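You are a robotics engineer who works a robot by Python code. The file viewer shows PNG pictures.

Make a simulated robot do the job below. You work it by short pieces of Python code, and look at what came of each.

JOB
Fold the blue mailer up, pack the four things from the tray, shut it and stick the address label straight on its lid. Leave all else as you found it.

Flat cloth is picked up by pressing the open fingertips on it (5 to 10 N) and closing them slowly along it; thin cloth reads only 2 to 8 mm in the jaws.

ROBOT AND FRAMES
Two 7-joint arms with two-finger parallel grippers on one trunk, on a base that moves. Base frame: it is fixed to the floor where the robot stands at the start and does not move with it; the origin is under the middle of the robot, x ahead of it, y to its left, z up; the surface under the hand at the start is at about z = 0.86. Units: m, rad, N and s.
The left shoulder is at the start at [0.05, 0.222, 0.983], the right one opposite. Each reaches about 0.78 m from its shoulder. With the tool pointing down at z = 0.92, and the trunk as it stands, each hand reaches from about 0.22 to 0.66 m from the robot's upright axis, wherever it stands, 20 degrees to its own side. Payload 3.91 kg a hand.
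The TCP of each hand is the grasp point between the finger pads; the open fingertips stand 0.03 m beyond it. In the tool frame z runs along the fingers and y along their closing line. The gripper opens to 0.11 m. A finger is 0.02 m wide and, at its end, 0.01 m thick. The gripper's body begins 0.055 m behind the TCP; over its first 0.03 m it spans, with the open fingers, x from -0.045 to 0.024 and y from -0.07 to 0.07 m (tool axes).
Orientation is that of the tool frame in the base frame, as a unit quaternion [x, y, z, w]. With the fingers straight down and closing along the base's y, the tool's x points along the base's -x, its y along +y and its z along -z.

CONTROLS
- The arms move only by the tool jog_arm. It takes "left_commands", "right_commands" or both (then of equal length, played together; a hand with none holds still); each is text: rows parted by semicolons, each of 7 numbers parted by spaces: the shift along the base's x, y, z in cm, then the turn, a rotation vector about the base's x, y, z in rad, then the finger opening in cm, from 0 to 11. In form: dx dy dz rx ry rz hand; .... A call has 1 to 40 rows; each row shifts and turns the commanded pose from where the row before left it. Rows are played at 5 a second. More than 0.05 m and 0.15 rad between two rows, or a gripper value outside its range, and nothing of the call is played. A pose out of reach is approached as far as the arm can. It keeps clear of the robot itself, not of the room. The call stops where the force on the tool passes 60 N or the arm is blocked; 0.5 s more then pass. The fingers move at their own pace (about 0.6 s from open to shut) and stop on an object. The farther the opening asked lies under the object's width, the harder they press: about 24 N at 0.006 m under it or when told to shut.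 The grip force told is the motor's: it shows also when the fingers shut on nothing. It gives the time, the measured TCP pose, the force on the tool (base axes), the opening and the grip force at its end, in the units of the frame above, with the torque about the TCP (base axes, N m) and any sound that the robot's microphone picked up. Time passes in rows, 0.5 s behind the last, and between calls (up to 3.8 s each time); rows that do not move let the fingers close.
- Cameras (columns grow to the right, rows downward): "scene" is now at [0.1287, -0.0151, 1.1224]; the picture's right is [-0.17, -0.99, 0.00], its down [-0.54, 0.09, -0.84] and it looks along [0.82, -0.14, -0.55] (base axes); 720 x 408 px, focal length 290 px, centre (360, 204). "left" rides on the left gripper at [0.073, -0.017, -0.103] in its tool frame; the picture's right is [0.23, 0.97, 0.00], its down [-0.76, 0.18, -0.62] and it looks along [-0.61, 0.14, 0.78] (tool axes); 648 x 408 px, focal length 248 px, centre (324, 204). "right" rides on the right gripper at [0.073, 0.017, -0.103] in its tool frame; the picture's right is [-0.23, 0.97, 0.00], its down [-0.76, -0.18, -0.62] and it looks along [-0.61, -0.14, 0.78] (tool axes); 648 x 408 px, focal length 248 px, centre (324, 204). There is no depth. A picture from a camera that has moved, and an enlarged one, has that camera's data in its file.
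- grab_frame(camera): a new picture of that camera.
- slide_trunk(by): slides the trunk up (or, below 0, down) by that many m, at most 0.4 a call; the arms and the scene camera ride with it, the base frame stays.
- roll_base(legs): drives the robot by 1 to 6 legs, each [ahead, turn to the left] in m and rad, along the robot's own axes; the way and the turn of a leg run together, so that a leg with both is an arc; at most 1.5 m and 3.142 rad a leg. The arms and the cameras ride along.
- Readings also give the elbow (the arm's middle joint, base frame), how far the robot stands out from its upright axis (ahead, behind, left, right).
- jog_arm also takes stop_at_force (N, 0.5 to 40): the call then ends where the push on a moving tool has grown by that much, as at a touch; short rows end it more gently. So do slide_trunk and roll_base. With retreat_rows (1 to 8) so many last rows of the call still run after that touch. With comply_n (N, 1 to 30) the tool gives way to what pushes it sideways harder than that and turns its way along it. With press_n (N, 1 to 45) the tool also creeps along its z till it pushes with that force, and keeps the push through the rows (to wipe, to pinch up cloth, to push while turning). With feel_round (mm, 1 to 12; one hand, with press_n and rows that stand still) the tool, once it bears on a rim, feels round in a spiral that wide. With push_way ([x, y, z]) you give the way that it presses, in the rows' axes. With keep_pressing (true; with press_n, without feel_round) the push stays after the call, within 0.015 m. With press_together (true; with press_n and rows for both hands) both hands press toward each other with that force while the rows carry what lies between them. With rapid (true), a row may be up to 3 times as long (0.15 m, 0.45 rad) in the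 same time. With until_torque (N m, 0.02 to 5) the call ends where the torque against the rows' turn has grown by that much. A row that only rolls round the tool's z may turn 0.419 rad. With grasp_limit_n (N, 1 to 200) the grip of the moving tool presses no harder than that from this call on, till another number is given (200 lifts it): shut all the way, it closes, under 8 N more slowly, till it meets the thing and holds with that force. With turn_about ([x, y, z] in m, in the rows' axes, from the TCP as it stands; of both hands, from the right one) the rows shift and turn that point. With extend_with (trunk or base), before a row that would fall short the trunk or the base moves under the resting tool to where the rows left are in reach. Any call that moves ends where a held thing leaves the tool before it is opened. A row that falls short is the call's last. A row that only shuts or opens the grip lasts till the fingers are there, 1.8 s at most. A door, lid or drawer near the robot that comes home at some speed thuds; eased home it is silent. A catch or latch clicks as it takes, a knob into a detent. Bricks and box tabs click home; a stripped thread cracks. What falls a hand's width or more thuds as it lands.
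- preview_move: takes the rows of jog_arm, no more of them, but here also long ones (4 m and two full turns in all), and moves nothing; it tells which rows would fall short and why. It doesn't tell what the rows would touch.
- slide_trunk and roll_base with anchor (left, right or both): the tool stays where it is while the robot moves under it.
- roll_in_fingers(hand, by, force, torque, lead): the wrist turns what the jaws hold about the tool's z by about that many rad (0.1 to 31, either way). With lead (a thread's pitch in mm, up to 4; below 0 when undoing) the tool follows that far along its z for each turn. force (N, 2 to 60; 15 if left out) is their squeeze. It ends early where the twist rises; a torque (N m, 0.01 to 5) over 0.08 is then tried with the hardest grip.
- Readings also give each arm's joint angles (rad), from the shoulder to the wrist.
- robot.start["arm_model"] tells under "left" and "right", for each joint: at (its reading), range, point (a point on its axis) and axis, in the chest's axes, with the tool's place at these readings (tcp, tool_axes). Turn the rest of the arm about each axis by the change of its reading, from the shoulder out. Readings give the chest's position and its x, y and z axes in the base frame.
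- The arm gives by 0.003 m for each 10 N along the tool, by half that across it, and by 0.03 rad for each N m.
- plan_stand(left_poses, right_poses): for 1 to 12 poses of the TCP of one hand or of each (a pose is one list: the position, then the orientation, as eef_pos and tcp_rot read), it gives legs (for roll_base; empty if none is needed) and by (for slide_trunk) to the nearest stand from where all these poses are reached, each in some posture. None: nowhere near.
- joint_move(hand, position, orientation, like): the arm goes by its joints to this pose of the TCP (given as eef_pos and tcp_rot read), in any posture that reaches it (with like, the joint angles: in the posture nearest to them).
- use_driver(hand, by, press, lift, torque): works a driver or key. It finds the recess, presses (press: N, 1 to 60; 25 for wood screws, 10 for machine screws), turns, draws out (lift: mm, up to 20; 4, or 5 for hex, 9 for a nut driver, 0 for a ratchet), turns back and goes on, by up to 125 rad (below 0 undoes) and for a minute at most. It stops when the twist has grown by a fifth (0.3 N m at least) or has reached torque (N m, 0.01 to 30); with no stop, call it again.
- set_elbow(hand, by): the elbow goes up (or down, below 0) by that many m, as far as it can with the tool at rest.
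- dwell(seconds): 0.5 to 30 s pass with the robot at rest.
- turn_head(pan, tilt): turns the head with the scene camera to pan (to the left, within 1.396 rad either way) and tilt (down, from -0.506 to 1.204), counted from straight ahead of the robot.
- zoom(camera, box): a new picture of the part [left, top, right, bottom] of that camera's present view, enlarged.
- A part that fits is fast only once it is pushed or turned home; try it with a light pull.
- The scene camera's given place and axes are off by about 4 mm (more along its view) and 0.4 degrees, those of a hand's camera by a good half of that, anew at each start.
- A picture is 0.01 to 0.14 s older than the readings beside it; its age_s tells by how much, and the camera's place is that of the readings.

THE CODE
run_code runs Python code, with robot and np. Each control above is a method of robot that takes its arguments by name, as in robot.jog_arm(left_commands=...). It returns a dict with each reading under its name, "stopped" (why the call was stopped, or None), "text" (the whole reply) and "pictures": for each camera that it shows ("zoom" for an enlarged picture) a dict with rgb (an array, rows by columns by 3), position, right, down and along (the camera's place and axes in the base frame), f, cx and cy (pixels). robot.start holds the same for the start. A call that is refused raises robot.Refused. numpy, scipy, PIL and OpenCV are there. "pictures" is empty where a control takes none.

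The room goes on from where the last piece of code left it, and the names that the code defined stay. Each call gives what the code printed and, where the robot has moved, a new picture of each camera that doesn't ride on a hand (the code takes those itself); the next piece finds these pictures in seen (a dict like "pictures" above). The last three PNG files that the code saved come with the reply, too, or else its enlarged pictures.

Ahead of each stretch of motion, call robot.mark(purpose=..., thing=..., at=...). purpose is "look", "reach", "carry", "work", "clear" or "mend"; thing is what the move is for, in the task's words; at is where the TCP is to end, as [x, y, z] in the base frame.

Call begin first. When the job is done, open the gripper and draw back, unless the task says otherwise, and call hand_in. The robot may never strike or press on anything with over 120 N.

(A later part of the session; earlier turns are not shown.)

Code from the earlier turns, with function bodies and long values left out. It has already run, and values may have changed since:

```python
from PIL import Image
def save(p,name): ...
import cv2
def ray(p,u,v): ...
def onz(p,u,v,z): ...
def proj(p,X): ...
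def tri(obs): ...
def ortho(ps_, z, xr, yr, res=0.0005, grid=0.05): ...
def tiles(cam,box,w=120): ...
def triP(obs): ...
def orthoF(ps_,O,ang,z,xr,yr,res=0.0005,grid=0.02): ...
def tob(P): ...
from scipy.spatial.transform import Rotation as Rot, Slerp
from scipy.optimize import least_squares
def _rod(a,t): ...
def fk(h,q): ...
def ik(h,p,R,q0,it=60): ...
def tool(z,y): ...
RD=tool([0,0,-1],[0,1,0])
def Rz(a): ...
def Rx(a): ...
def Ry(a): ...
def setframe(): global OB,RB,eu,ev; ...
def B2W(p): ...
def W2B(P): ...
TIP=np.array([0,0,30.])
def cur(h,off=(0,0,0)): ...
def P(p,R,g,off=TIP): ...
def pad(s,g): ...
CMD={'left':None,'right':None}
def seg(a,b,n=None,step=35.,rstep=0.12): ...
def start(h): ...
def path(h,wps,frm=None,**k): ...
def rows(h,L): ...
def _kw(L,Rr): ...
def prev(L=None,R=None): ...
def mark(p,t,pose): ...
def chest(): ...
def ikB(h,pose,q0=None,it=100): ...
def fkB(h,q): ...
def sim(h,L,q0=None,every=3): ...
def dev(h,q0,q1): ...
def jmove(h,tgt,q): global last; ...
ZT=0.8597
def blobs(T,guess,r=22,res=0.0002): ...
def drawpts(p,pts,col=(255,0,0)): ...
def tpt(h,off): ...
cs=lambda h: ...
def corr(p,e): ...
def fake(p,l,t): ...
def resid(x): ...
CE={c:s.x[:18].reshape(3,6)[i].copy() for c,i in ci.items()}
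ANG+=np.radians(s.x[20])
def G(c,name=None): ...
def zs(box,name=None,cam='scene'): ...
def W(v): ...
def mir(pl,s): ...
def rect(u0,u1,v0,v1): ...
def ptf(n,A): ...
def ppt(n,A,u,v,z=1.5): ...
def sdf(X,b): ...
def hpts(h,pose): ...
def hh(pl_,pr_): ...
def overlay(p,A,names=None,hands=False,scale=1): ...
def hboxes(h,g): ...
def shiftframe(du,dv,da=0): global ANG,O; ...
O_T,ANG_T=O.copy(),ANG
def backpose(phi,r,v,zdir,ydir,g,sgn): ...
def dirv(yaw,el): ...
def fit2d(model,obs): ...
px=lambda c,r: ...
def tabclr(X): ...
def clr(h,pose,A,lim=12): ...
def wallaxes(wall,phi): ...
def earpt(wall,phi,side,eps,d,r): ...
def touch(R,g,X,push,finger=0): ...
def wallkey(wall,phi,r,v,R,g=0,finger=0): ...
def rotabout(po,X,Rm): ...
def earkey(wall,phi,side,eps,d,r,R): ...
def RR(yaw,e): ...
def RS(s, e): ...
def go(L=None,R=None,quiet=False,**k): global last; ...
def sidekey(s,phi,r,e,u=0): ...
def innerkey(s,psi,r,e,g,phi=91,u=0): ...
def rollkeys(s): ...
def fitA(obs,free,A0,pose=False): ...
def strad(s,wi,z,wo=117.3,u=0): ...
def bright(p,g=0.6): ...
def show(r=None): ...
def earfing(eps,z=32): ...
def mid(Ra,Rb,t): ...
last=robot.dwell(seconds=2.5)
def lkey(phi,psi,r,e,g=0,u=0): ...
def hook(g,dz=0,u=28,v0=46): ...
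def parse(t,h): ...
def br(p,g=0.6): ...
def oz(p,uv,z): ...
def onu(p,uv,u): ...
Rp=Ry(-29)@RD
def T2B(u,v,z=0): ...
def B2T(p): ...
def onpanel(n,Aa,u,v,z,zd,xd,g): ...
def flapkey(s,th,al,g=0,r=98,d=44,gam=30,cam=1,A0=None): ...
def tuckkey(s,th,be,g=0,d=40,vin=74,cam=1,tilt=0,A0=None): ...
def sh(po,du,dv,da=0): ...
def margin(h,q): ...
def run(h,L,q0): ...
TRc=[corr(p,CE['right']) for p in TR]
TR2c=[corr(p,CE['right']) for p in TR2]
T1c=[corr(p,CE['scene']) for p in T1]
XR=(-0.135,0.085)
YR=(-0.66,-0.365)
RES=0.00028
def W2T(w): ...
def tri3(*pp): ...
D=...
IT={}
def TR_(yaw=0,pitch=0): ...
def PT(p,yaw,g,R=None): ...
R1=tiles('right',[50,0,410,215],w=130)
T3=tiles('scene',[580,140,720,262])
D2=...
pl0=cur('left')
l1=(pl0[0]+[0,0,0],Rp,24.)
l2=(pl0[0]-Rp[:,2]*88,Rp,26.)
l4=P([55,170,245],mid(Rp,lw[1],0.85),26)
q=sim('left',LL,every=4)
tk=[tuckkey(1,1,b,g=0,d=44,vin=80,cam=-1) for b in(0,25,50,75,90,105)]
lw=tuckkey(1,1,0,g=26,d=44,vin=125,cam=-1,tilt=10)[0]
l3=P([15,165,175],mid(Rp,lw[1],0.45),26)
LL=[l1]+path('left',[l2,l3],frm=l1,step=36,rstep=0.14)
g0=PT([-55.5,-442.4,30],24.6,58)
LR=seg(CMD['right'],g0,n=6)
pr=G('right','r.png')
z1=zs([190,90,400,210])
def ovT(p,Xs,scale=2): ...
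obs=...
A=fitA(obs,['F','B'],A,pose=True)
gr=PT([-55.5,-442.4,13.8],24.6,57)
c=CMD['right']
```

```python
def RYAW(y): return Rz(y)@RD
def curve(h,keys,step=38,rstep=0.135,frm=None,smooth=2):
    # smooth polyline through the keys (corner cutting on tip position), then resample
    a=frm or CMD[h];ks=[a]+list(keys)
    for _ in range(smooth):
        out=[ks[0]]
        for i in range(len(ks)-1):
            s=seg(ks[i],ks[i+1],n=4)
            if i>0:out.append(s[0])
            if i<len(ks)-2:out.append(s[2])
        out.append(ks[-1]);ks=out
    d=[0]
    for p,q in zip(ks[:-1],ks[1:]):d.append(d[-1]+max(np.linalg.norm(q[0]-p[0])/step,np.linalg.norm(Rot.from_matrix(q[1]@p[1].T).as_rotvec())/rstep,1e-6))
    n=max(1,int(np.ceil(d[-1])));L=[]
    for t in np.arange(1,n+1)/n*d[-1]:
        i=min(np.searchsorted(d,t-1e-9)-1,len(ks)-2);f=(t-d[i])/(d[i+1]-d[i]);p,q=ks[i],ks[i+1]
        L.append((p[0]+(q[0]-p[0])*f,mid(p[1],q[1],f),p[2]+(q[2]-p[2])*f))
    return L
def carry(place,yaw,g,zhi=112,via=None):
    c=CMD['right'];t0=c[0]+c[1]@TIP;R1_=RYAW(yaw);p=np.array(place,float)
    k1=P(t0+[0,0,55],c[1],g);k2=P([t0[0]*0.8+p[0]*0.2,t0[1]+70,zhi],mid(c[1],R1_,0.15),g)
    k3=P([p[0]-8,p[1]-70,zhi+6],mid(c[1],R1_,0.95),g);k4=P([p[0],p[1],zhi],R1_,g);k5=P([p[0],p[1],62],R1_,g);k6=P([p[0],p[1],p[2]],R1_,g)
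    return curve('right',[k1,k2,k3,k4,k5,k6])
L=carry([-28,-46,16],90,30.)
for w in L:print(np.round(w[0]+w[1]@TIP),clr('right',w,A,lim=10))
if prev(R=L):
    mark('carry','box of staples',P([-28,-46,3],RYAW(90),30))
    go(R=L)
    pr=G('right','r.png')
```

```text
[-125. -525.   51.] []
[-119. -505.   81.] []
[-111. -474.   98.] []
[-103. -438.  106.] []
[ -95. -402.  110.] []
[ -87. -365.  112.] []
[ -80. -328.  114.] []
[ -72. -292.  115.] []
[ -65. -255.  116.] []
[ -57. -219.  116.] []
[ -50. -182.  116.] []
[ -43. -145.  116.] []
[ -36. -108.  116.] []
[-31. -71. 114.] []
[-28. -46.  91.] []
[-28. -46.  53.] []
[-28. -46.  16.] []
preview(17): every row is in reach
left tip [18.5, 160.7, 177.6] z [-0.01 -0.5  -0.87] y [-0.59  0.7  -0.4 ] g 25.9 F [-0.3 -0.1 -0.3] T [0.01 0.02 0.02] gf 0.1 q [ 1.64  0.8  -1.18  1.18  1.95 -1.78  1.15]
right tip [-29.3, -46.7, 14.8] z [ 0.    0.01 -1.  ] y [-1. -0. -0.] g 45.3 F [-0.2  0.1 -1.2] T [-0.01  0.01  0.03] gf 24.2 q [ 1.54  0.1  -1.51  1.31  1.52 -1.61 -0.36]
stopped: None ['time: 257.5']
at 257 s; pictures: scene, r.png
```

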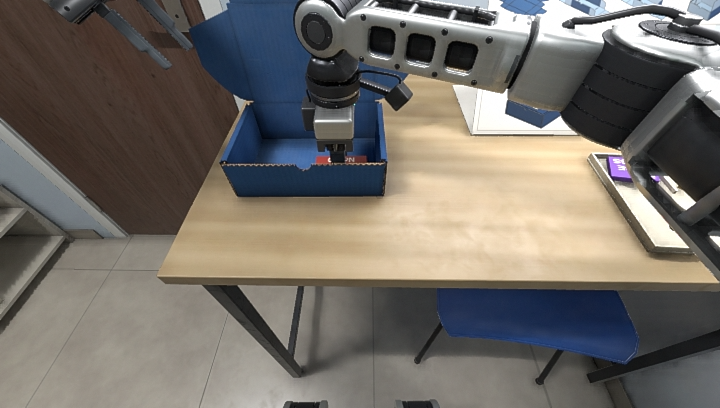

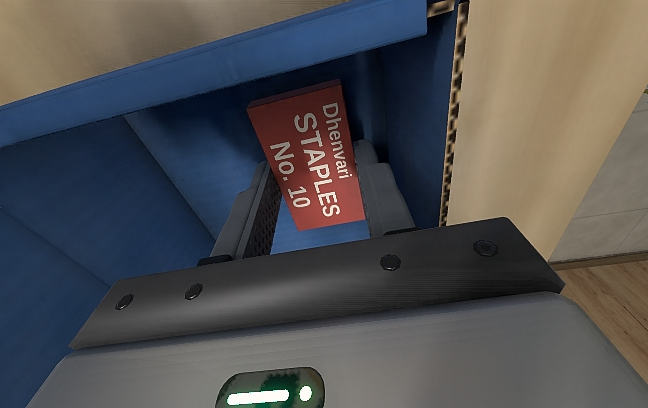

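```python
def setdown(dz=16,f=3):
    c=CMD['right'];go(R=seg(c,(c[0]-[0,0,dz],c[1],c[2]),n=2),stop_at_force=f)
    print('tip',np.round(cur('right',TIP)[0],1))
def RT2B(M): return Rz(np.degrees(ANG_T-ANG))@M
def gpose(cen,n,cl,g,depth,xhint,side=0,along=0):
    n=np.array(n,float);n/=np.linalg.norm(n);y=np.array(cl,float);y-=n*(y@n);y/=np.linalg.norm(y);z=-n;x=np.cross(y,z)
    if x@np.array(xhint)<0:x,y=-x,-y
    return P(T2B(*(np.array(cen)+z*depth+y*side+x*along)),RT2B(np.column_stack([x,y,z])),g)
def fetch(gp,gopen,zhi=112,hover=16):
    c=CMD['right'];t0=c[0]+c[1]@TIP;t1=gp[0]+gp[1]@TIP;z=gp[1][:,2]
    k0=(c[0],c[1],gopen)
    k1=P(t0+[0,0,50],c[1],gopen);k2=P([t0[0]-4,t0[1],zhi],c[1],gopen);k3=P([t0[0]-20,t0[1]-90,zhi],mid(c[1],gp[1],0.15),gopen)
    k4=P(t1-z*90+[0,50,0],mid(c[1],gp[1],0.95),gp[2]);k5=(gp[0]-z*55,gp[1],gp[2]);k6=(gp[0]-z*hover,gp[1],gp[2])
    return [k0]+curve('right',[k1,k2,k3,k4,k5,k6],frm=k0)
setdown()
gp=gpose([33.8,-433.9,21.5],[0,0.19,0.98],[-44.3,16.7,-3.1],56,8.5,[0,-1,0],side=2,along=-2)
print(np.round(gp[1],2))
L=fetch(gp,53.,hover=22)
for w in L:print(np.round(w[0]+w[1]@TIP),clr('right',w,A,lim=6))
ok=prev(R=L)
```

```text
left tip [18.3, 161.0, 175.2] z [-0.01 -0.5  -0.87] y [-0.59  0.7  -0.4 ] g 25.9 F [-0.1  0.6  0. ] T [-0.02  0.04  0.02] gf 0.0 q [ 1.64  0.8  -1.18  1.18  1.95 -1.78  1.15]
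right tip [-27.3, -47.4, 4.7] z [ 0.    0.01 -1.  ] y [-1.  0. -0.] g 45.3 F [0.9 0.8 0. ] T [0.   0.03 0.01] gf 24.0 q [ 1.52  0.1  -1.52  1.3   1.51 -1.6  -0.37]
stopped: stopped in row 2 (right hand): the force on the tool changed by as much as was asked; the commanded pose now lies on the row's line, as far along as the tool got ['time: 258.8']
tip [-27.3 -47.4   4.7]
[[-0.37 -0.93 -0.  ]
 [-0.91  0.36 -0.19]
 [ 0.18 -0.07 -0.98]]
[-27. -47.   5.] ['f+/base 1', 'f-/base 2', 'f+/F 6', 'f+/table 4', 'f-/table 5']
[-27. -47.  42.] []
[-29. -47.  78.] []
[-34. -63. 108.] []
[-41. -99. 112.] []
[ -43. -136.  111.] []
[ -44. -174.  110.] []
[ -44. -211.  109.] []
[ -43. -248.  108.] []
[ -42. -286.  107.] []
[ -41. -323.  105.] []
[ -40. -360.  103.] []
[ -39. -397.  101.] []
[ -38. -434.   96.] []
[ -37. -471.   89.] []
[ -37. -501.   68.] []
[ -37. -514.   34.] []
preview(17): every row is in reach
at 259 s; pictures: scene
```

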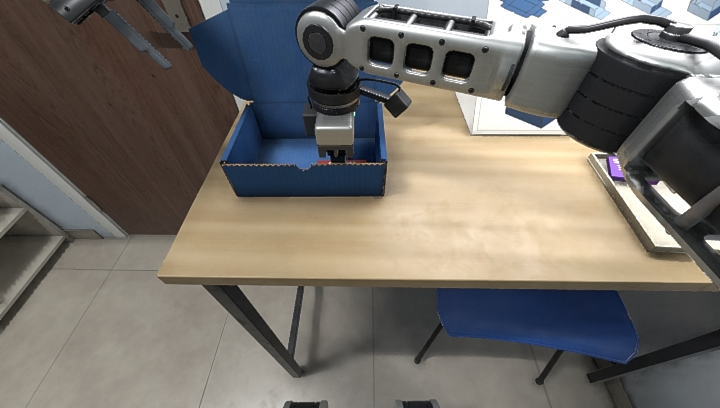

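```python
mark('reach','page flags',gp)
go(R=L)
pr=G('right');zr=zs([220,90,420,230],cam='right')
print(np.round(B2T(cur('right',TIP)[0]),1),np.round(B2T(L[-1][0]+L[-1][1]@TIP),1))
Image.fromarray(ovT(pr,[IT[n][:4]+[0,0,1] for n in('purple','yellow','rim')])).save('r.png')
Image.fromarray(ovT(zr,[IT[n][:4]+[0,0,1] for n in('purple','rim')],scale=1.5)).save('a.png')
```

```text
left tip [18.1, 161.1, 175.3] z [-0.01 -0.5  -0.87] y [-0.59  0.7  -0.4 ] g 25.9 F [ 0.1 -0.1  0.1] T [-0.02  0.01  0.01] gf 0.0 q [ 1.63  0.8  -1.18  1.19  1.94 -1.77  1.15]
right tip [-37.5, -514.8, 34.6] z [ 0.   -0.19 -0.98] y [-0.93  0.36 -0.07] g 56.4 F [-0.6  0.6  0.9] T [ 0.02 -0.01  0.  ] gf 0.1 q [ 1.61  1.16 -1.57  1.55  1.41 -1.69 -0.81]
stopped: None ['time: 262.9']
[  32.4 -429.3   34.6] [  32.6 -428.8   34.3]
at 263 s; pictures: scene, r.png, a.png
```

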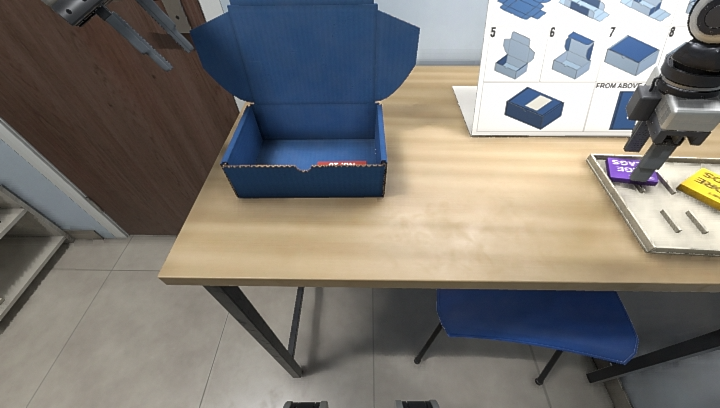

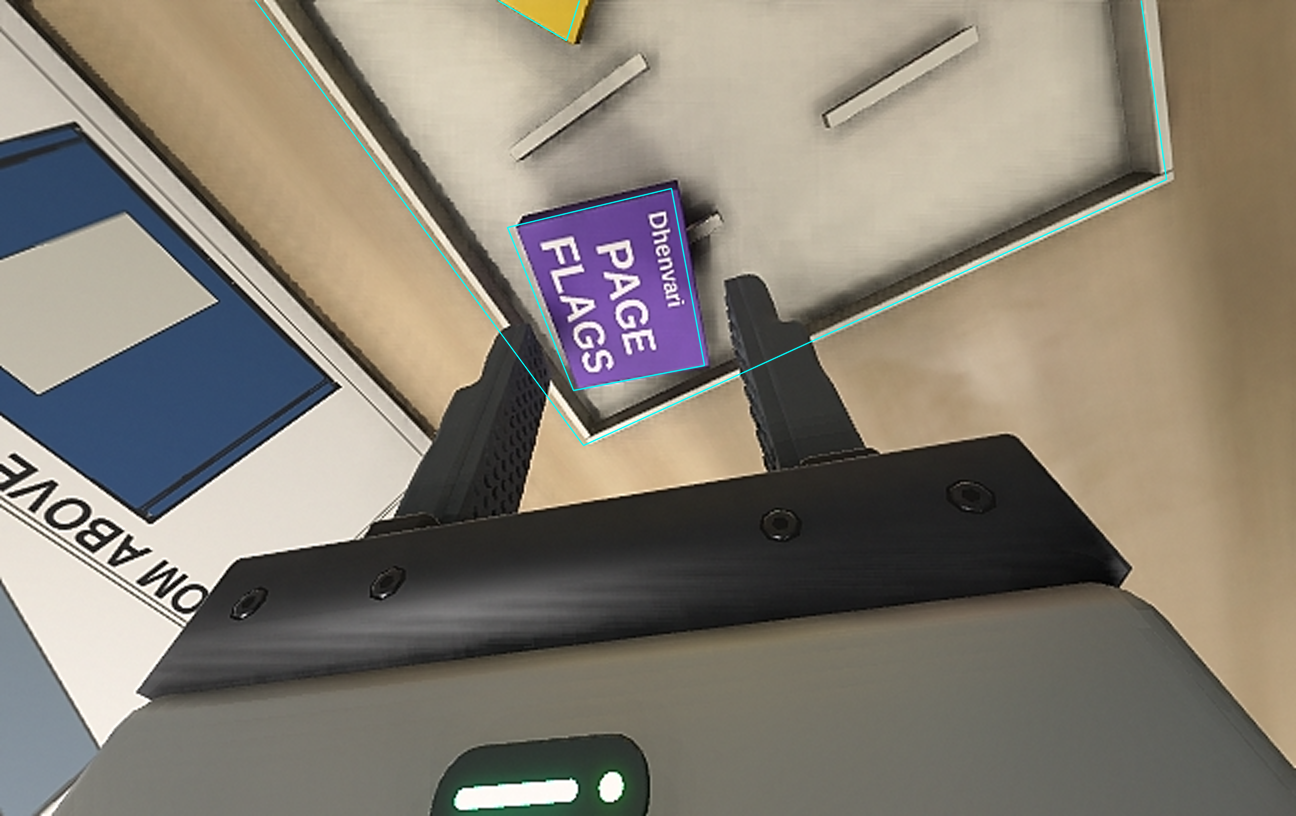

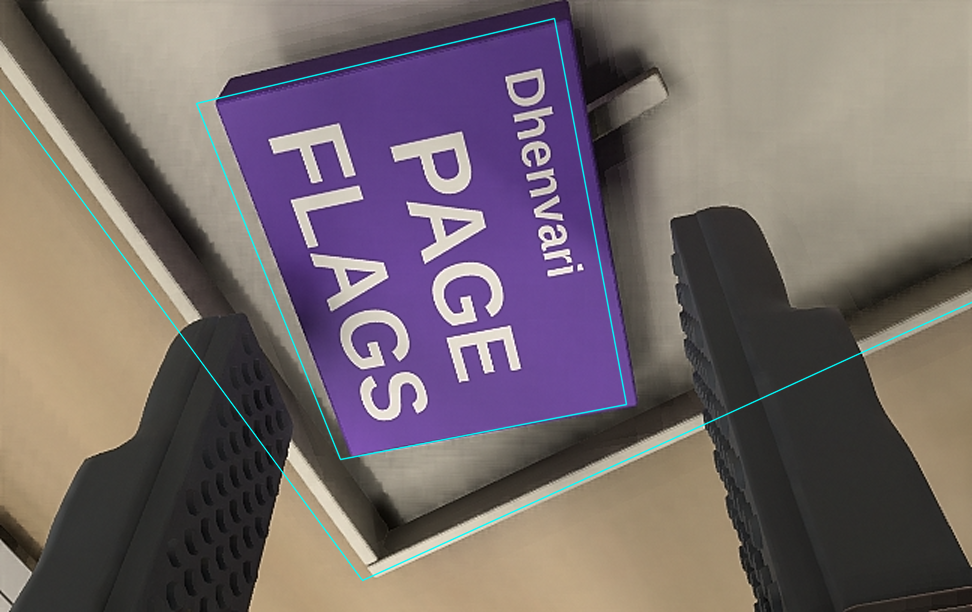

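```python
gp=gpose([33.8,-433.9,21.5],[0,0.19,0.98],[-44.3,16.7,-3.1],56,8.5,[0,-1,0],side=4,along=-2)
z=gp[1][:,2]
go(R=[(gp[0]-z*13,gp[1],56.)],quiet=True)
go(R=[gp],stop_at_force=5)
print(np.round(B2T(cur('right',TIP)[0]),1),np.round(B2T(gp[0]+gp[1]@TIP),1))
if last['stopped'] is None:
    c=CMD['right'];y=gp[1][:,1]
    go(R=[(c[0]-y*2,c[1],32.)])
zr=zs([220,90,420,230],cam='right');save(zr,'a.png')
```

```text
left tip [18.0, 161.2, 175.4] z [-0.01 -0.5  -0.86] y [-0.59  0.7  -0.4 ] g 25.9 F [-0.  -0.7  0. ] T [ 0.01  0.02 -0.02] gf 0.0 q [ 1.65  0.79 -1.18  1.18  1.95 -1.79  1.16]
right tip [-39.5, -516.3, 15.5] z [ 0.   -0.19 -0.98] y [-0.93  0.36 -0.07] g 56.4 F [1.5 1.6 2.7] T [-0.01 -0.09  0.02] gf 0.1 q [ 1.59  1.18 -1.57  1.56  1.4  -1.66 -0.81]
stopped: None ['time: 264.5']
[  30.4 -430.9   15.5] [  30.8 -432.3   12.5]
left tip [16.9, 160.3, 177.4] z [-0.01 -0.5  -0.86] y [-0.59  0.7  -0.4 ] g 25.9 F [ 0.2 -0.3  0.1] T [ 0.    0.   -0.07] gf 0.1 q [ 1.65  0.79 -1.18  1.18  1.95 -1.79  1.16]
right tip [-37.3, -518.7, 17.7] z [ 0.01 -0.19 -0.98] y [-0.93  0.37 -0.08] g 34.6 F [ 0.   1.1 12.6] T [-0.05 -0.24 -0.02] gf 9.8 q [ 1.59  1.17 -1.57  1.55  1.4  -1.66 -0.81]
stopped: None ['time: 265.4']
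at 265 s; pictures: scene, a.png
```

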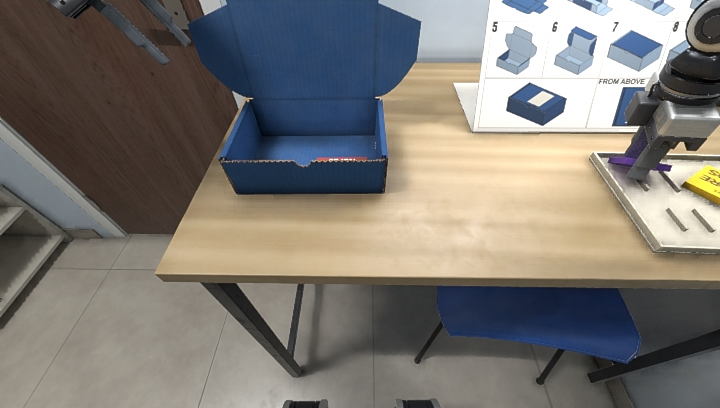

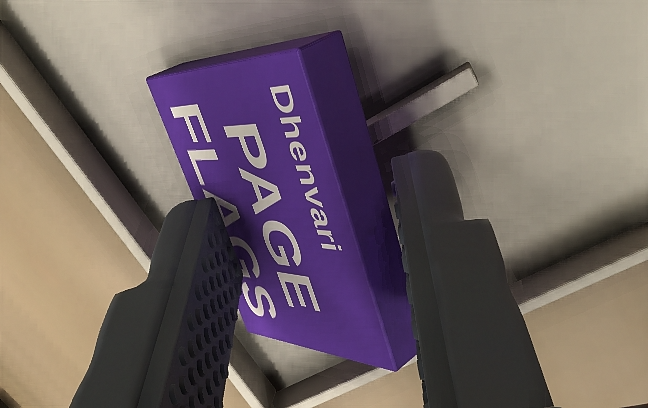

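```python
pc,Rc_,_=cur('right');z=gp[1][:,2]
mark('mend','page flags',(pc-z*24,gp[1],58))
c=CMD['right']
go(R=[(c[0]-z*2,gp[1],43.),(pc-z*2,gp[1],52.),(pc-z*12,gp[1],58.),(pc-z*24,gp[1],58.)])
zr=zs([220,70,420,230],cam='right');z1=zs([590,140,690,200])
Image.fromarray(ovT(zr,[IT[n][:4]+[0,0,1] for n in('purple','rim')],scale=1.5)).save('a.png')
Image.fromarray(ovT(z1,[IT[n][:4]+[0,0,1] for n in('purple','rim')],scale=1.5)).save('b.png')
```

```text
left tip [18.1, 161.2, 176.2] z [-0.02 -0.5  -0.87] y [-0.59  0.7  -0.39] g 25.9 F [ 0.6 -0.1 -0.7] T [ 0.02  0.01 -0.01] gf 0.1 q [ 1.65  0.79 -1.18  1.17  1.95 -1.79  1.16]
right tip [-36.8, -513.6, 41.2] z [-0.   -0.19 -0.98] y [-0.93  0.36 -0.07] g 57.7 F [0.3 0.3 0.5] T [-0.01 -0.01  0.01] gf 0.0 q [ 1.63  1.16 -1.54  1.55  1.42 -1.74 -0.82]
stopped: None ['time: 266.7']
at 267 s; pictures: scene, a.png, b.png
```

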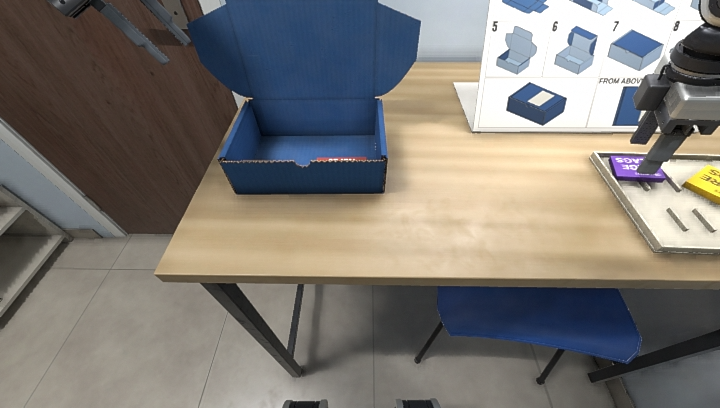

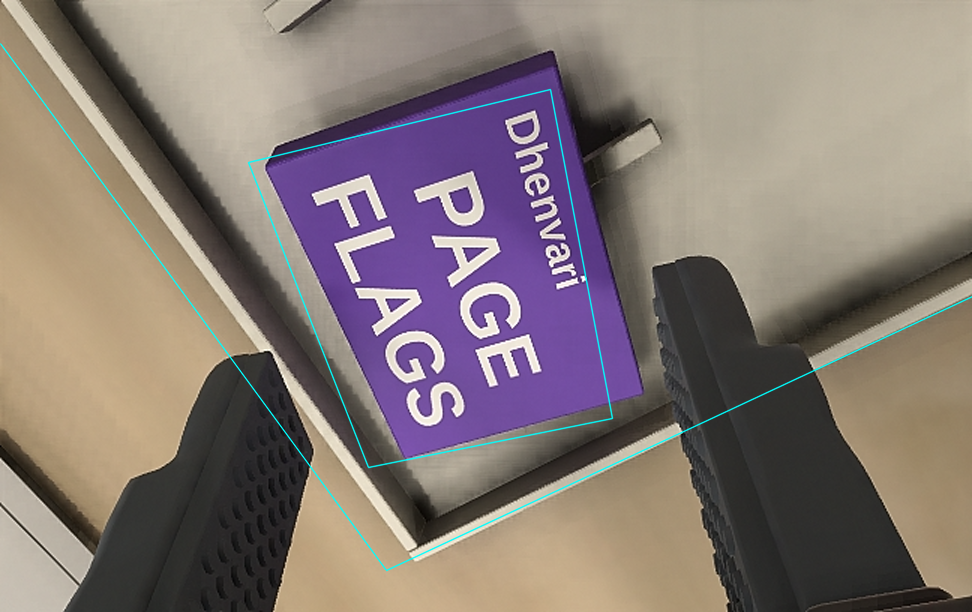

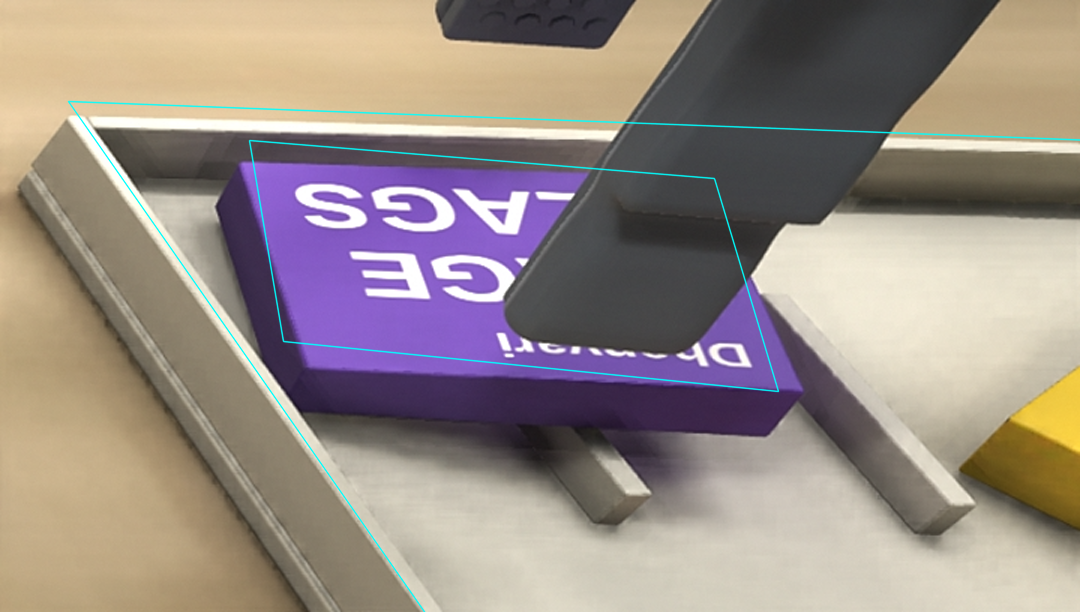

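```python
def t2(a,b,s=1.5,p1=None,p2=None):
    X,e=tri([(p1 or zr,a[0]/s,a[1]/s),(p2 or z1,b[0]/s,b[1]/s)]);return np.round(W2T(X),1),np.round(e*1000,1)
def onzT(p,uv,z,s=1.5): return np.round(W2T(onz(p,uv[0]/s,uv[1]/s,ZT+z/1000)),1)
print('FL',t2((402,459),(241,162)),'NL',t2((642,393),(301,368)),'NR',t2((556,68),(802,391)),'NRb',t2((552,51),(766,436)))
print('rim',t2((413,560),(69,117)),'rib',t2((661,139),(626,497)),t2((650,119),(651,495)))
for zz in(25,28):print('FR',onzT(zr,(266,165),zz))
print('rim inner',[onzT(zr,p,16.5) for p in[(428,548),(272,352),(120,150)]],[onzT(z1,p,16.5) for p in[(100,128),(600,141),(1000,152)]])
po=cur('right');g=po[2]
for nm,pt in dict(near_cam=(9.5,g/2,30),far_cam=(9.5,-g/2,30),far_x=(-9.5,-g/2,30),near_out=(9.5,g/2+9.3,30),near_out2=(-9.5,g/2+9.3,30)).items():
    X=B2W(po[0]+po[1]@np.array(pt));print(nm,np.round(W2T(X),1),np.round(proj(zr,X)[0]*1.5),np.round(proj(z1,X)[0]*1.5))
```

```text
FL (array([  61.7, -412.1,   17. ]), array([0.9, 0.9])) NL (array([  16.5, -399. ,   14. ]), array([1., 1.])) NR (array([-4.000e-01, -4.543e+02,  2.680e+01]), array([0.6, 0.6])) NRb (array([  -0.5, -456.3,   17.4]), array([0.5, 0.5]))
rim (array([  74.5, -391.6,   15.4]), array([1.1, 1.1])) rib (array([  -7.9, -435.3,   11.6]), array([0.7, 0.7])) (array([  -7.8, -439. ,   11.9]), array([0.8, 0.8]))
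FR [  44.9 -467.8   25. ]
FR [  43.7 -467.6   28. ]
rim inner [array([  68.4, -393.5,   16.5]), array([  68.7, -442.5,   16.5]), array([  67.7, -483.6,   16.5])] [array([  72. , -394.3,   16.5]), array([  69.1, -474.8,   16.5]), array([  66.6, -538.5,   16.5])]
near_cam [   2.7 -426.7   40.9] [633. 270.] [677. 308.]
far_cam [  56.6 -446.9   44.8] [256. 353.] [605.  51.]
far_x [  63.4 -429.5   41.4] [300. 452.] [450.  41.]
near_out [  -6.  -423.4   40.3] [698. 256.] [689. 353.]
near_out2 [   0.8 -406.    36.9] [710. 370.] [520. 337.]
at 267 s; pictures: none, as the robot has not moved
```

```python
def camT(p):
    c=W2T(p['position']);Rt=Rz(-np.degrees(ANG_T));return c,Rt@np.column_stack([p['right'],p['down'],p['along']])
def basecam(T):
    c,R=camT(T[0]);return c,R
views=[TRc,TR2c,T1c,R1,T3];kind=[1,1,0,1,0]
print([np.round(camT(t)[1][:,2],3).tolist() for t in R1[:2]],R1[0]['cx'],R1[1]['cx'])
obsB=[]
for n in D:
    V=D[n]+D2[n]
    for j,pp in enumerate(zip(*V)):
        if j>=4 and n not in('ribs',):continue
        if sum(p is not None for p in pp)<3:continue
        rays=[]
        for i,p in enumerate(pp):
            if p is None:continue
            c,R=basecam(views[i]);X=np.array([XR[1]-p[1]*RES,YR[1]-p[0]*RES,0.885-ZT])*1000;d=R.T@(X-c);rays.append((i,c,R,d/np.linalg.norm(d)))
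        obsB.append(rays)
def pxray(p,uv,s=1.5):
    c,R=camT(p);d=np.array([(uv[0]/s-p['cx'])/p['f'],(uv[1]/s-p['cy'])/p['f'],1]);return c,R,d/np.linalg.norm(d)
for a,b in[((402,459),(241,162)),((642,393),(301,368)),((556,68),(802,391)),((413,560),(69,117)),((661,139),(626,497)),((650,119),(651,495))]:
    obsB.append([(3,)+pxray(zr,a),(4,)+pxray(z1,b)])
tipobs=[((653,267),(9.5,g/2,30)),((271,352),(9.5,-g/2,30))]
def resid(x):
    r=[]
    for rays in obsB:
        M=np.zeros((3,3));b=np.zeros(3);QQ=[]
        for i,c,R,d in rays:
            if kind[i]:c=c+R@x[:3];d=R@Rot.from_rotvec(np.radians(x[3:6])).apply(d)
            else:d=R@d
            if i<3:c=c+[x[6+2*i],x[7+2*i],0]
            Q=np.eye(3)-np.outer(d,d);M+=Q;b+=Q@c;QQ.append((Q,c))
        X=np.linalg.solve(M,b)
        for Q,c in QQ:r+=list(Q@(X-c))
    for uv,pt in tipobs:
        c,R,d=pxray(zr,uv);c=c+R@x[:3];d=R@Rot.from_rotvec(np.radians(x[3:6])).apply(d);X=W2T(B2W(po[0]+po[1]@np.array(pt)))
        r+=list(3*(np.eye(3)-np.outer(d,d))@(X-c))
    return np.r_[r,(x[:3]+CE['right'][:3])/3,(x[3:6]+CE['right'][3:])/0.4,x[6:]/2]
s=least_squares(resid,np.zeros(12));print(np.round(s.x,2),np.sqrt(np.mean(resid(np.zeros(12))**2)),np.sqrt(np.mean(s.fun**2)),np.round(CE['right']+s.x[:6],2))
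dCE=s.x[:6]
```

```text
[[0.617, 0.134, -0.776], [0.617, 0.134, -0.776]] 1365.8 772.6
[-1.7  -0.55 -0.06 -0.41 -0.3  -0.15 -0.12  0.91 -1.44  0.88 -0.77 -1.72] 0.9313806703613304 0.27250331088037305 [ 3.4  -1.97  4.27 -0.64  0.21  0.11]
at 267 s; pictures: none, as the robot has not moved
```

```python
xs=s.x.copy();CE['right']=CE['right']+dCE
def tri_adj(rays,x=xs):
    M=np.zeros((3,3));b=np.zeros(3);QQ=[]
    for i,c,R,d in rays:
        if kind[i]:c=c+R@x[:3];d=R@Rot.from_rotvec(np.radians(x[3:6])).apply(d)
        else:d=R@d
        if i<3:c=c+[x[6+2*i],x[7+2*i],0]
        Q=np.eye(3)-np.outer(d,d);M+=Q;b+=Q@c;QQ.append((Q,c))
    X=np.linalg.solve(M,b);return X,max(np.linalg.norm(Q@(X-c)) for Q,c in QQ)
for n in D:
    V=D[n]+D2[n];XX=[]
    for pp in zip(*V):
        rays=[]
        for i,p in enumerate(pp):
            if p is None:continue
            c,R=basecam(views[i]);X=np.array([XR[1]-p[1]*RES,YR[1]-p[0]*RES,0.885-ZT])*1000;d=R.T@(X-c);rays.append((i,c,R,d/np.linalg.norm(d)))
        XX.append(tri_adj(rays))
    IT[n]=np.array([x for x,e in XX]);print(n,[(np.round(x,1).tolist(),float(round(e,1))) for x,e in XX])
zr=corr(zr,dCE)
FL=t2((402,459),(241,162))[0];NL=t2((642,393),(301,368))[0];NR=t2((556,68),(802,391))[0];FRr=FL+NR-NL
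print(FL,NL,NR,FRr,'bottom',t2((552,51),(766,436)),'rim',t2((413,560),(69,117)),'rib',t2((661,139),(626,497)),t2((650,119),(651,495)))
print('FR by hand cam',onzT(zr,(266,165),FRr[2]))
print('rim inner',[onzT(zr,p,17) for p in[(428,548),(272,352),(120,150)]],[onzT(z1,p,17) for p in[(100,128),(600,141),(1000,152)]])
IT['purple']=np.array([FL,FRr,NR,NL])
e1=NR-NL;e2=NL-FL;nn=np.cross(e1,e2);nn/=np.linalg.norm(nn)*np.sign(nn[2]);cen=IT['purple'].mean(0);print(cen,e1,e2,nn)
```

```text
purple [([69.7, -418.1, 15.9], 0.5), ([48.5, -473.0, 26.2], 0.3), ([3.8, -456.0, 23.1], 0.8), ([25.1, -401.4, 12.5], 0.6), ([24.8, -402.9, 4.3], 0.3), ([3.9, -457.8, 13.7], 0.3)]
red [([-25.5, -407.1, 21.4], 0.4), ([-6.5, -448.4, 22.0], 0.4), ([-82.0, -483.9, 22.0], 0.9), ([-101.7, -442.5, 20.9], 0.9), ([-101.6, -443.2, 9.7], 0.9), ([-83.1, -483.8, 11.3], 0.0)]
yellow [([8.9, -500.1, 14.8], 0.4), ([37.6, -549.6, 22.8], 0.3), ([-30.1, -587.9, 27.7], 0.3), ([-59.1, -538.2, 20.4], 0.3), ([-58.1, -540.5, 8.8], 0.3), ([8.8, -501.7, 3.7], 0.5)]
green [([-34.6, -605.2, 14.9], 0.3), ([-37.6, -647.3, 14.6], 0.4), ([-103.7, -642.1, 14.6], 0.5), ([-100.7, -599.9, 14.8], 0.4), ([-99.8, -600.3, 3.0], 0.2), ([-104.8, -640.6, 4.8], 0.4)]
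rim [([82.4, -396.1, 13.6], 0.6), ([68.1, -656.5, 14.5], 0.2), ([-121.8, -646.0, 13.1], 0.4), ([-107.5, -385.8, 12.5], 0.4)]
ribs [([42.0, -490.1, 10.0], 0.2), ([-4.5, -487.5, 10.1], 0.9), ([31.2, -604.0, 9.8], 0.2), ([-5.5, -601.6, 10.0], 0.3), ([-79.7, -549.3, 9.4], 1.7), ([-49.4, -590.8, 9.8], 0.3), ([-83.0, -588.9, 9.8], 0.4), ([-41.7, -483.0, 10.4], 0.3)]
[  63.8 -413.1   16.4] [  18.4 -400.    13.2] [   1.5 -455.6   25.6] [  46.9 -468.7   28.8] bottom (array([   1.5, -457.6,   16.2]), array([0.3, 0.3])) rim (array([  76.7, -392.5,   14.9]), array([0., 0.])) rib (array([  -6. , -436.5,   10.5]), array([0.2, 0.2])) (array([  -5.9, -440.2,   10.8]), array([0.1, 0.1]))
FR by hand cam [  46.1 -468.6   28.8]
rim inner [array([  71.1, -394.2,   17. ]), array([  71.4, -443.4,   17. ]), array([  70.4, -484.5,   17. ])] [array([  71.4, -393.7,   17. ]), array([  68.5, -474.1,   17. ]), array([  66. , -537.7,   17. ])]
[  32.65 -434.35   21.  ] [-16.9 -55.6  12.4] [-45.4  13.1  -3.2] [-0.00550077  0.21926306  0.97565027]
at 267 s; pictures: none, as the robot has not moved
```

```python
gp=gpose(cen,nn,e2,60,7.3,[0,-1,0],side=0,along=7)
z=gp[1][:,2];CMD['right']=cur('right')[:2]+(58.,)
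mark('mend','page flags',gp)
go(R=[(gp[0]-z*19,gp[1],61.),(gp[0]-z*11,gp[1],61.)],quiet=True)
print(np.round(B2T(cur('right',TIP)[0]),1),np.round(B2T(gp[0]+gp[1]@TIP-z*11),1))
go(R=[(gp[0],gp[1],61.)],stop_at_force=4)
print(np.round(B2T(cur('right',TIP)[0]),1),np.round(B2T(gp[0]+gp[1]@TIP),1))
zr=zs([220,70,420,230],cam='right');z1=zs([590,140,690,200])
Image.fromarray(ovT(zr,[IT['purple']],scale=1.5)).save('a.png')
Image.fromarray(ovT(z1,[IT['purple']],scale=1.5)).save('b.png')
```

```text
[  28.2 -440.6   26.7] [  30.6 -440.1   26.1]
left tip [17.8, 161.3, 176.2] z [-0.01 -0.5  -0.87] y [-0.59  0.7  -0.4 ] g 25.9 F [-0.4  0.2  0.2] T [ 0.05 -0.02 -0.02] gf 0.0 q [ 1.65  0.79 -1.18  1.17  1.95 -1.79  1.16]
right tip [-39.8, -527.0, 15.0] z [ 0.   -0.22 -0.98] y [-0.95  0.29 -0.07] g 60.3 F [ 0.3 -0.1  1. ] T [-0.05 -0.07 -0.03] gf 0.1 q [ 1.58  1.18 -1.56  1.55  1.37 -1.67 -0.9 ]
stopped: None ['time: 268.5']
[  30.3 -441.6   15. ] [  30.7 -442.5   15.3]
at 269 s; pictures: scene, a.png, b.png
```

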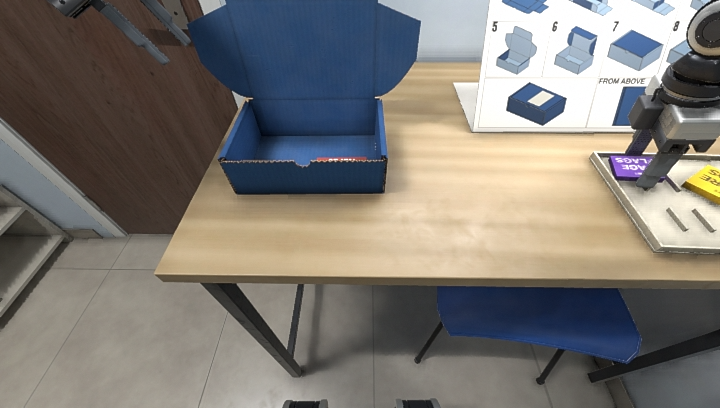

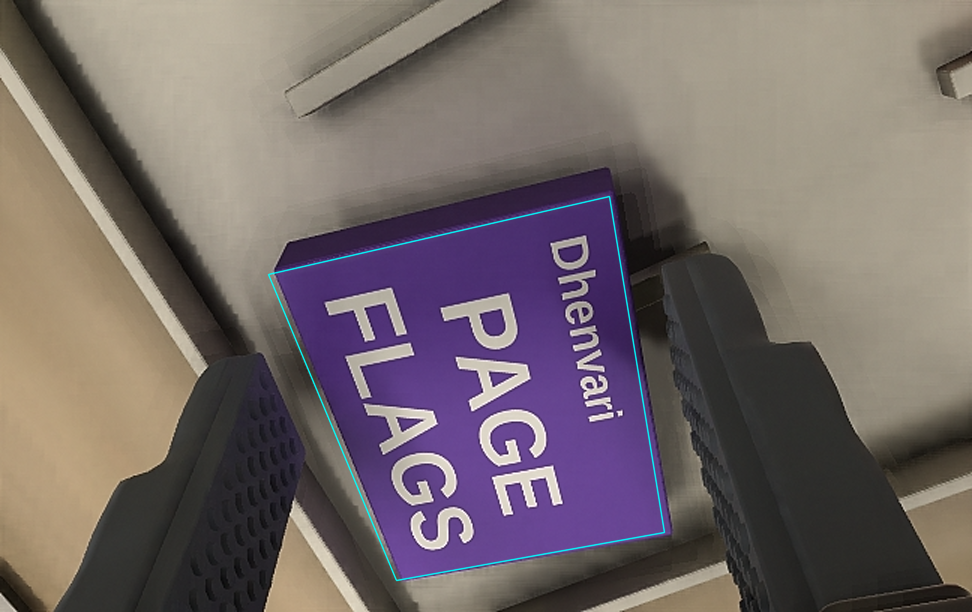

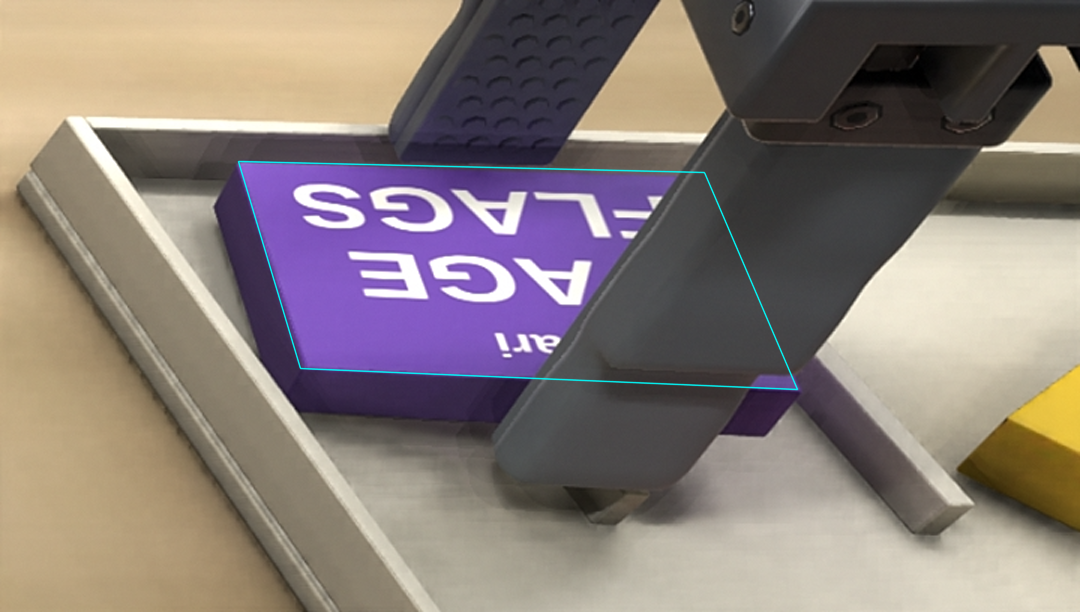

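```python
c=CMD['right'];go(R=[(c[0],c[1],34.)])
w=cur('right')[2]
if 44<w<50 and last['right_finger_force']>15:
    L=carry([23,-46,17],0,34.)
    for x in L:print(np.round(x[0]+x[1]@TIP),clr('right',x,A,lim=8))
    if prev(R=L):
        mark('carry','page flags',P([23,-46,5],RD,34))
        go(R=L)
        pr=G('right');Image.fromarray(overlay(pr,A,scale=2)).save('r.png')
```

```text
left tip [17.9, 161.4, 176.1] z [-0.02 -0.5  -0.87] y [-0.59  0.7  -0.39] g 25.9 F [0.  0.  0.3] T [-0.   -0.03  0.05] gf 0.0 q [ 1.65  0.79 -1.18  1.17  1.95 -1.79  1.16]
right tip [-38.2, -526.4, 15.1] z [ 0.01 -0.22 -0.98] y [-0.95  0.29 -0.07] g 46.3 F [-0.1 -0.1  2.3] T [-0.04 -0.11  0.02] gf 24.2 q [ 1.58  1.18 -1.56  1.55  1.37 -1.66 -0.9 ]
stopped: None ['time: 269.5']
[ -39. -526.   52.] []
[ -36. -507.   82.] []
[ -30. -475.   99.] []
[ -25. -439.  106.] []
[ -21. -402.  110.] []
[ -16. -366.  112.] []
[ -12. -329.  114.] []
[  -7. -292.  115.] []
[  -3. -255.  115.] []
[   2. -218.  116.] []
[   7. -181.  116.] []
[  11. -144.  116.] []
[  16. -107.  116.] []
[ 20. -70. 114.] []
[ 23. -46.  90.] []
[ 23. -46.  54.] []
[ 23. -46.  17.] []
preview(17): every row is in reach
right off by [ 0.8  0.5 -3. ]
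left tip [17.9, 161.3, 176.3] z [-0.02 -0.5  -0.87] y [-0.59  0.7  -0.39] g 25.9 F [-0.6  0.5 -0.1] T [ 0.02 -0.01  0.03] gf 0.0 q [ 1.65  0.79 -1.18  1.18  1.95 -1.79  1.16]
right tip [23.8, -45.4, 14.0] z [-0.  0. -1.] y [-0.  1.  0.] g 46.3 F [-0.7  0.3  0.8] T [ 0.   -0.01 -0.01] gf 24.6 q [ 1.63 -0.02 -1.64  0.96  1.66 -1.55  0.98]
stopped: None ['time: 273.4']
at 273 s; pictures: scene, r.png
```

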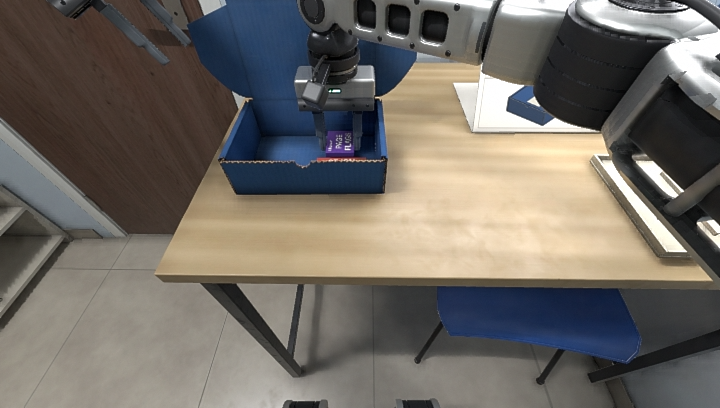

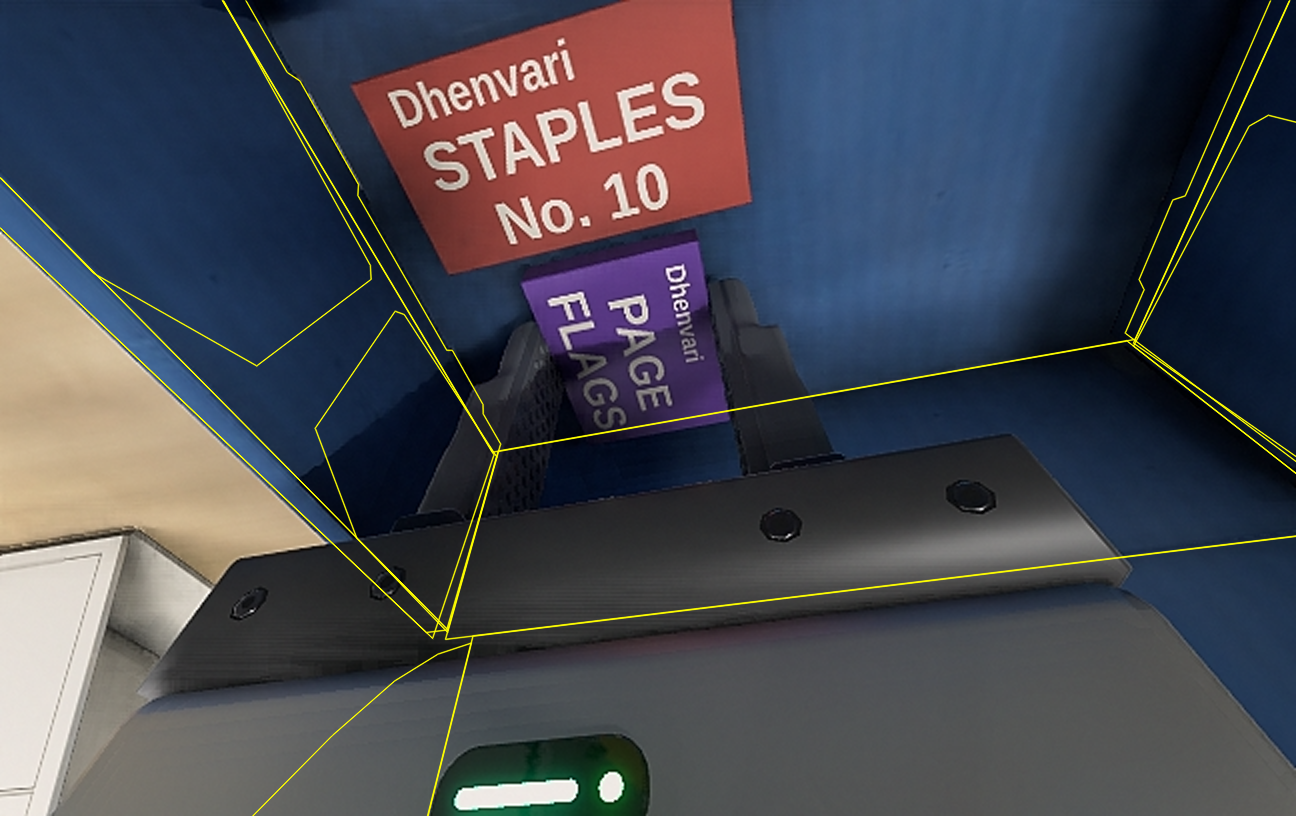

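```python
setdown(dz=14,f=3.5)
Y=IT['yellow'][:4];ye1=(Y[1]-Y[0]+Y[2]-Y[3])/2;ye2=(Y[3]-Y[0]+Y[2]-Y[1])/2;yn=np.cross(ye1,ye2);yn/=np.linalg.norm(yn)*np.sign(yn[2]);ycen=Y.mean(0)+[-3,2.5,0.5]
print(ycen,yn)
gp=gpose(ycen,yn,ye1,72,9,[-1,0,0])
L=fetch(gp,56.,hover=32)
for w in L[:6]:print(np.round(w[0]+w[1]@TIP),clr('right',w,A,lim=6))
if cur('right',TIP)[0][2]<7.5 and prev(R=L):
    mark('reach','chore cards',gp)
    go(R=L)
    zr=zs([220,70,420,230],cam='right');z1=zs([640,140,720,215]);pr=G('right')
    Image.fromarray(ovT(zr,[Y+[-3,2.5,0.5]],scale=1.5)).save('a.png')
    Image.fromarray(ovT(z1,[Y+[-3,2.5,0.5]],scale=1.5)).save('b.png')
    Image.fromarray(ovT(pr,[Y+[-3,2.5,0.5],IT['green'][:4]+[-3,2.5,0.5],IT['rim']+[-3,2.5,0.5]])).save('r.png')
```

```text
left tip [17.9, 161.3, 176.0] z [-0.02 -0.5  -0.87] y [-0.59  0.7  -0.39] g 25.9 F [-0.5  0.4  0.8] T [-0.01  0.03  0.  ] gf 0.1 q [ 1.65  0.79 -1.18  1.18  1.95 -1.79  1.16]
right tip [23.7, -45.7, 3.9] z [ 0.  0. -1.] y [-0.  1.  0.] g 46.3 F [-0.1  0.1  0.2] T [-0.02  0.01 -0.04] gf 24.3 q [ 1.61 -0.02 -1.64  0.97  1.64 -1.53  0.98]
stopped: stopped in row 2 (right hand): the force on the tool changed by as much as was asked; the commanded pose now lies on the row's line, as far along as the tool got ['time: 274.7']
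tip [ 23.7 -45.7   3.9]
[ -13.6718942  -541.45156823   21.91731644] [-0.00668582  0.14776302  0.9890002 ]
[ 24. -46.   4.] ['f+/base 1', 'f-/base 1', 'f+/table 4', 'f-/table 4']
[ 24. -46.  41.] []
[ 22. -46.  78.] []
[ 17. -62. 108.] []
[ 10. -98. 112.] []
[   3. -134.  112.] []
preview(20): every row is in reach
left tip [17.8, 161.4, 176.2] z [-0.01 -0.5  -0.87] y [-0.59  0.7  -0.4 ] g 25.9 F [-0.   0.5 -0.6] T [ 0.02 -0.03  0.  ] gf 0.1 q [ 1.65  0.79 -1.18  1.18  1.95 -1.79  1.16]
right tip [-85.5, -621.8, 44.8] z [ 0.01 -0.15 -0.99] y [-0.49  0.86 -0.13] g 72.5 F [ 0.4 -0.5 -0.7] T [ 0.01 -0.01  0.01] gf 0.1 q [ 1.68  1.39 -1.57  1.45  1.43 -1.68 -0.46]
stopped: None ['time: 279.4']
at 279 s; pictures: scene, a.png, b.png, r.png
```

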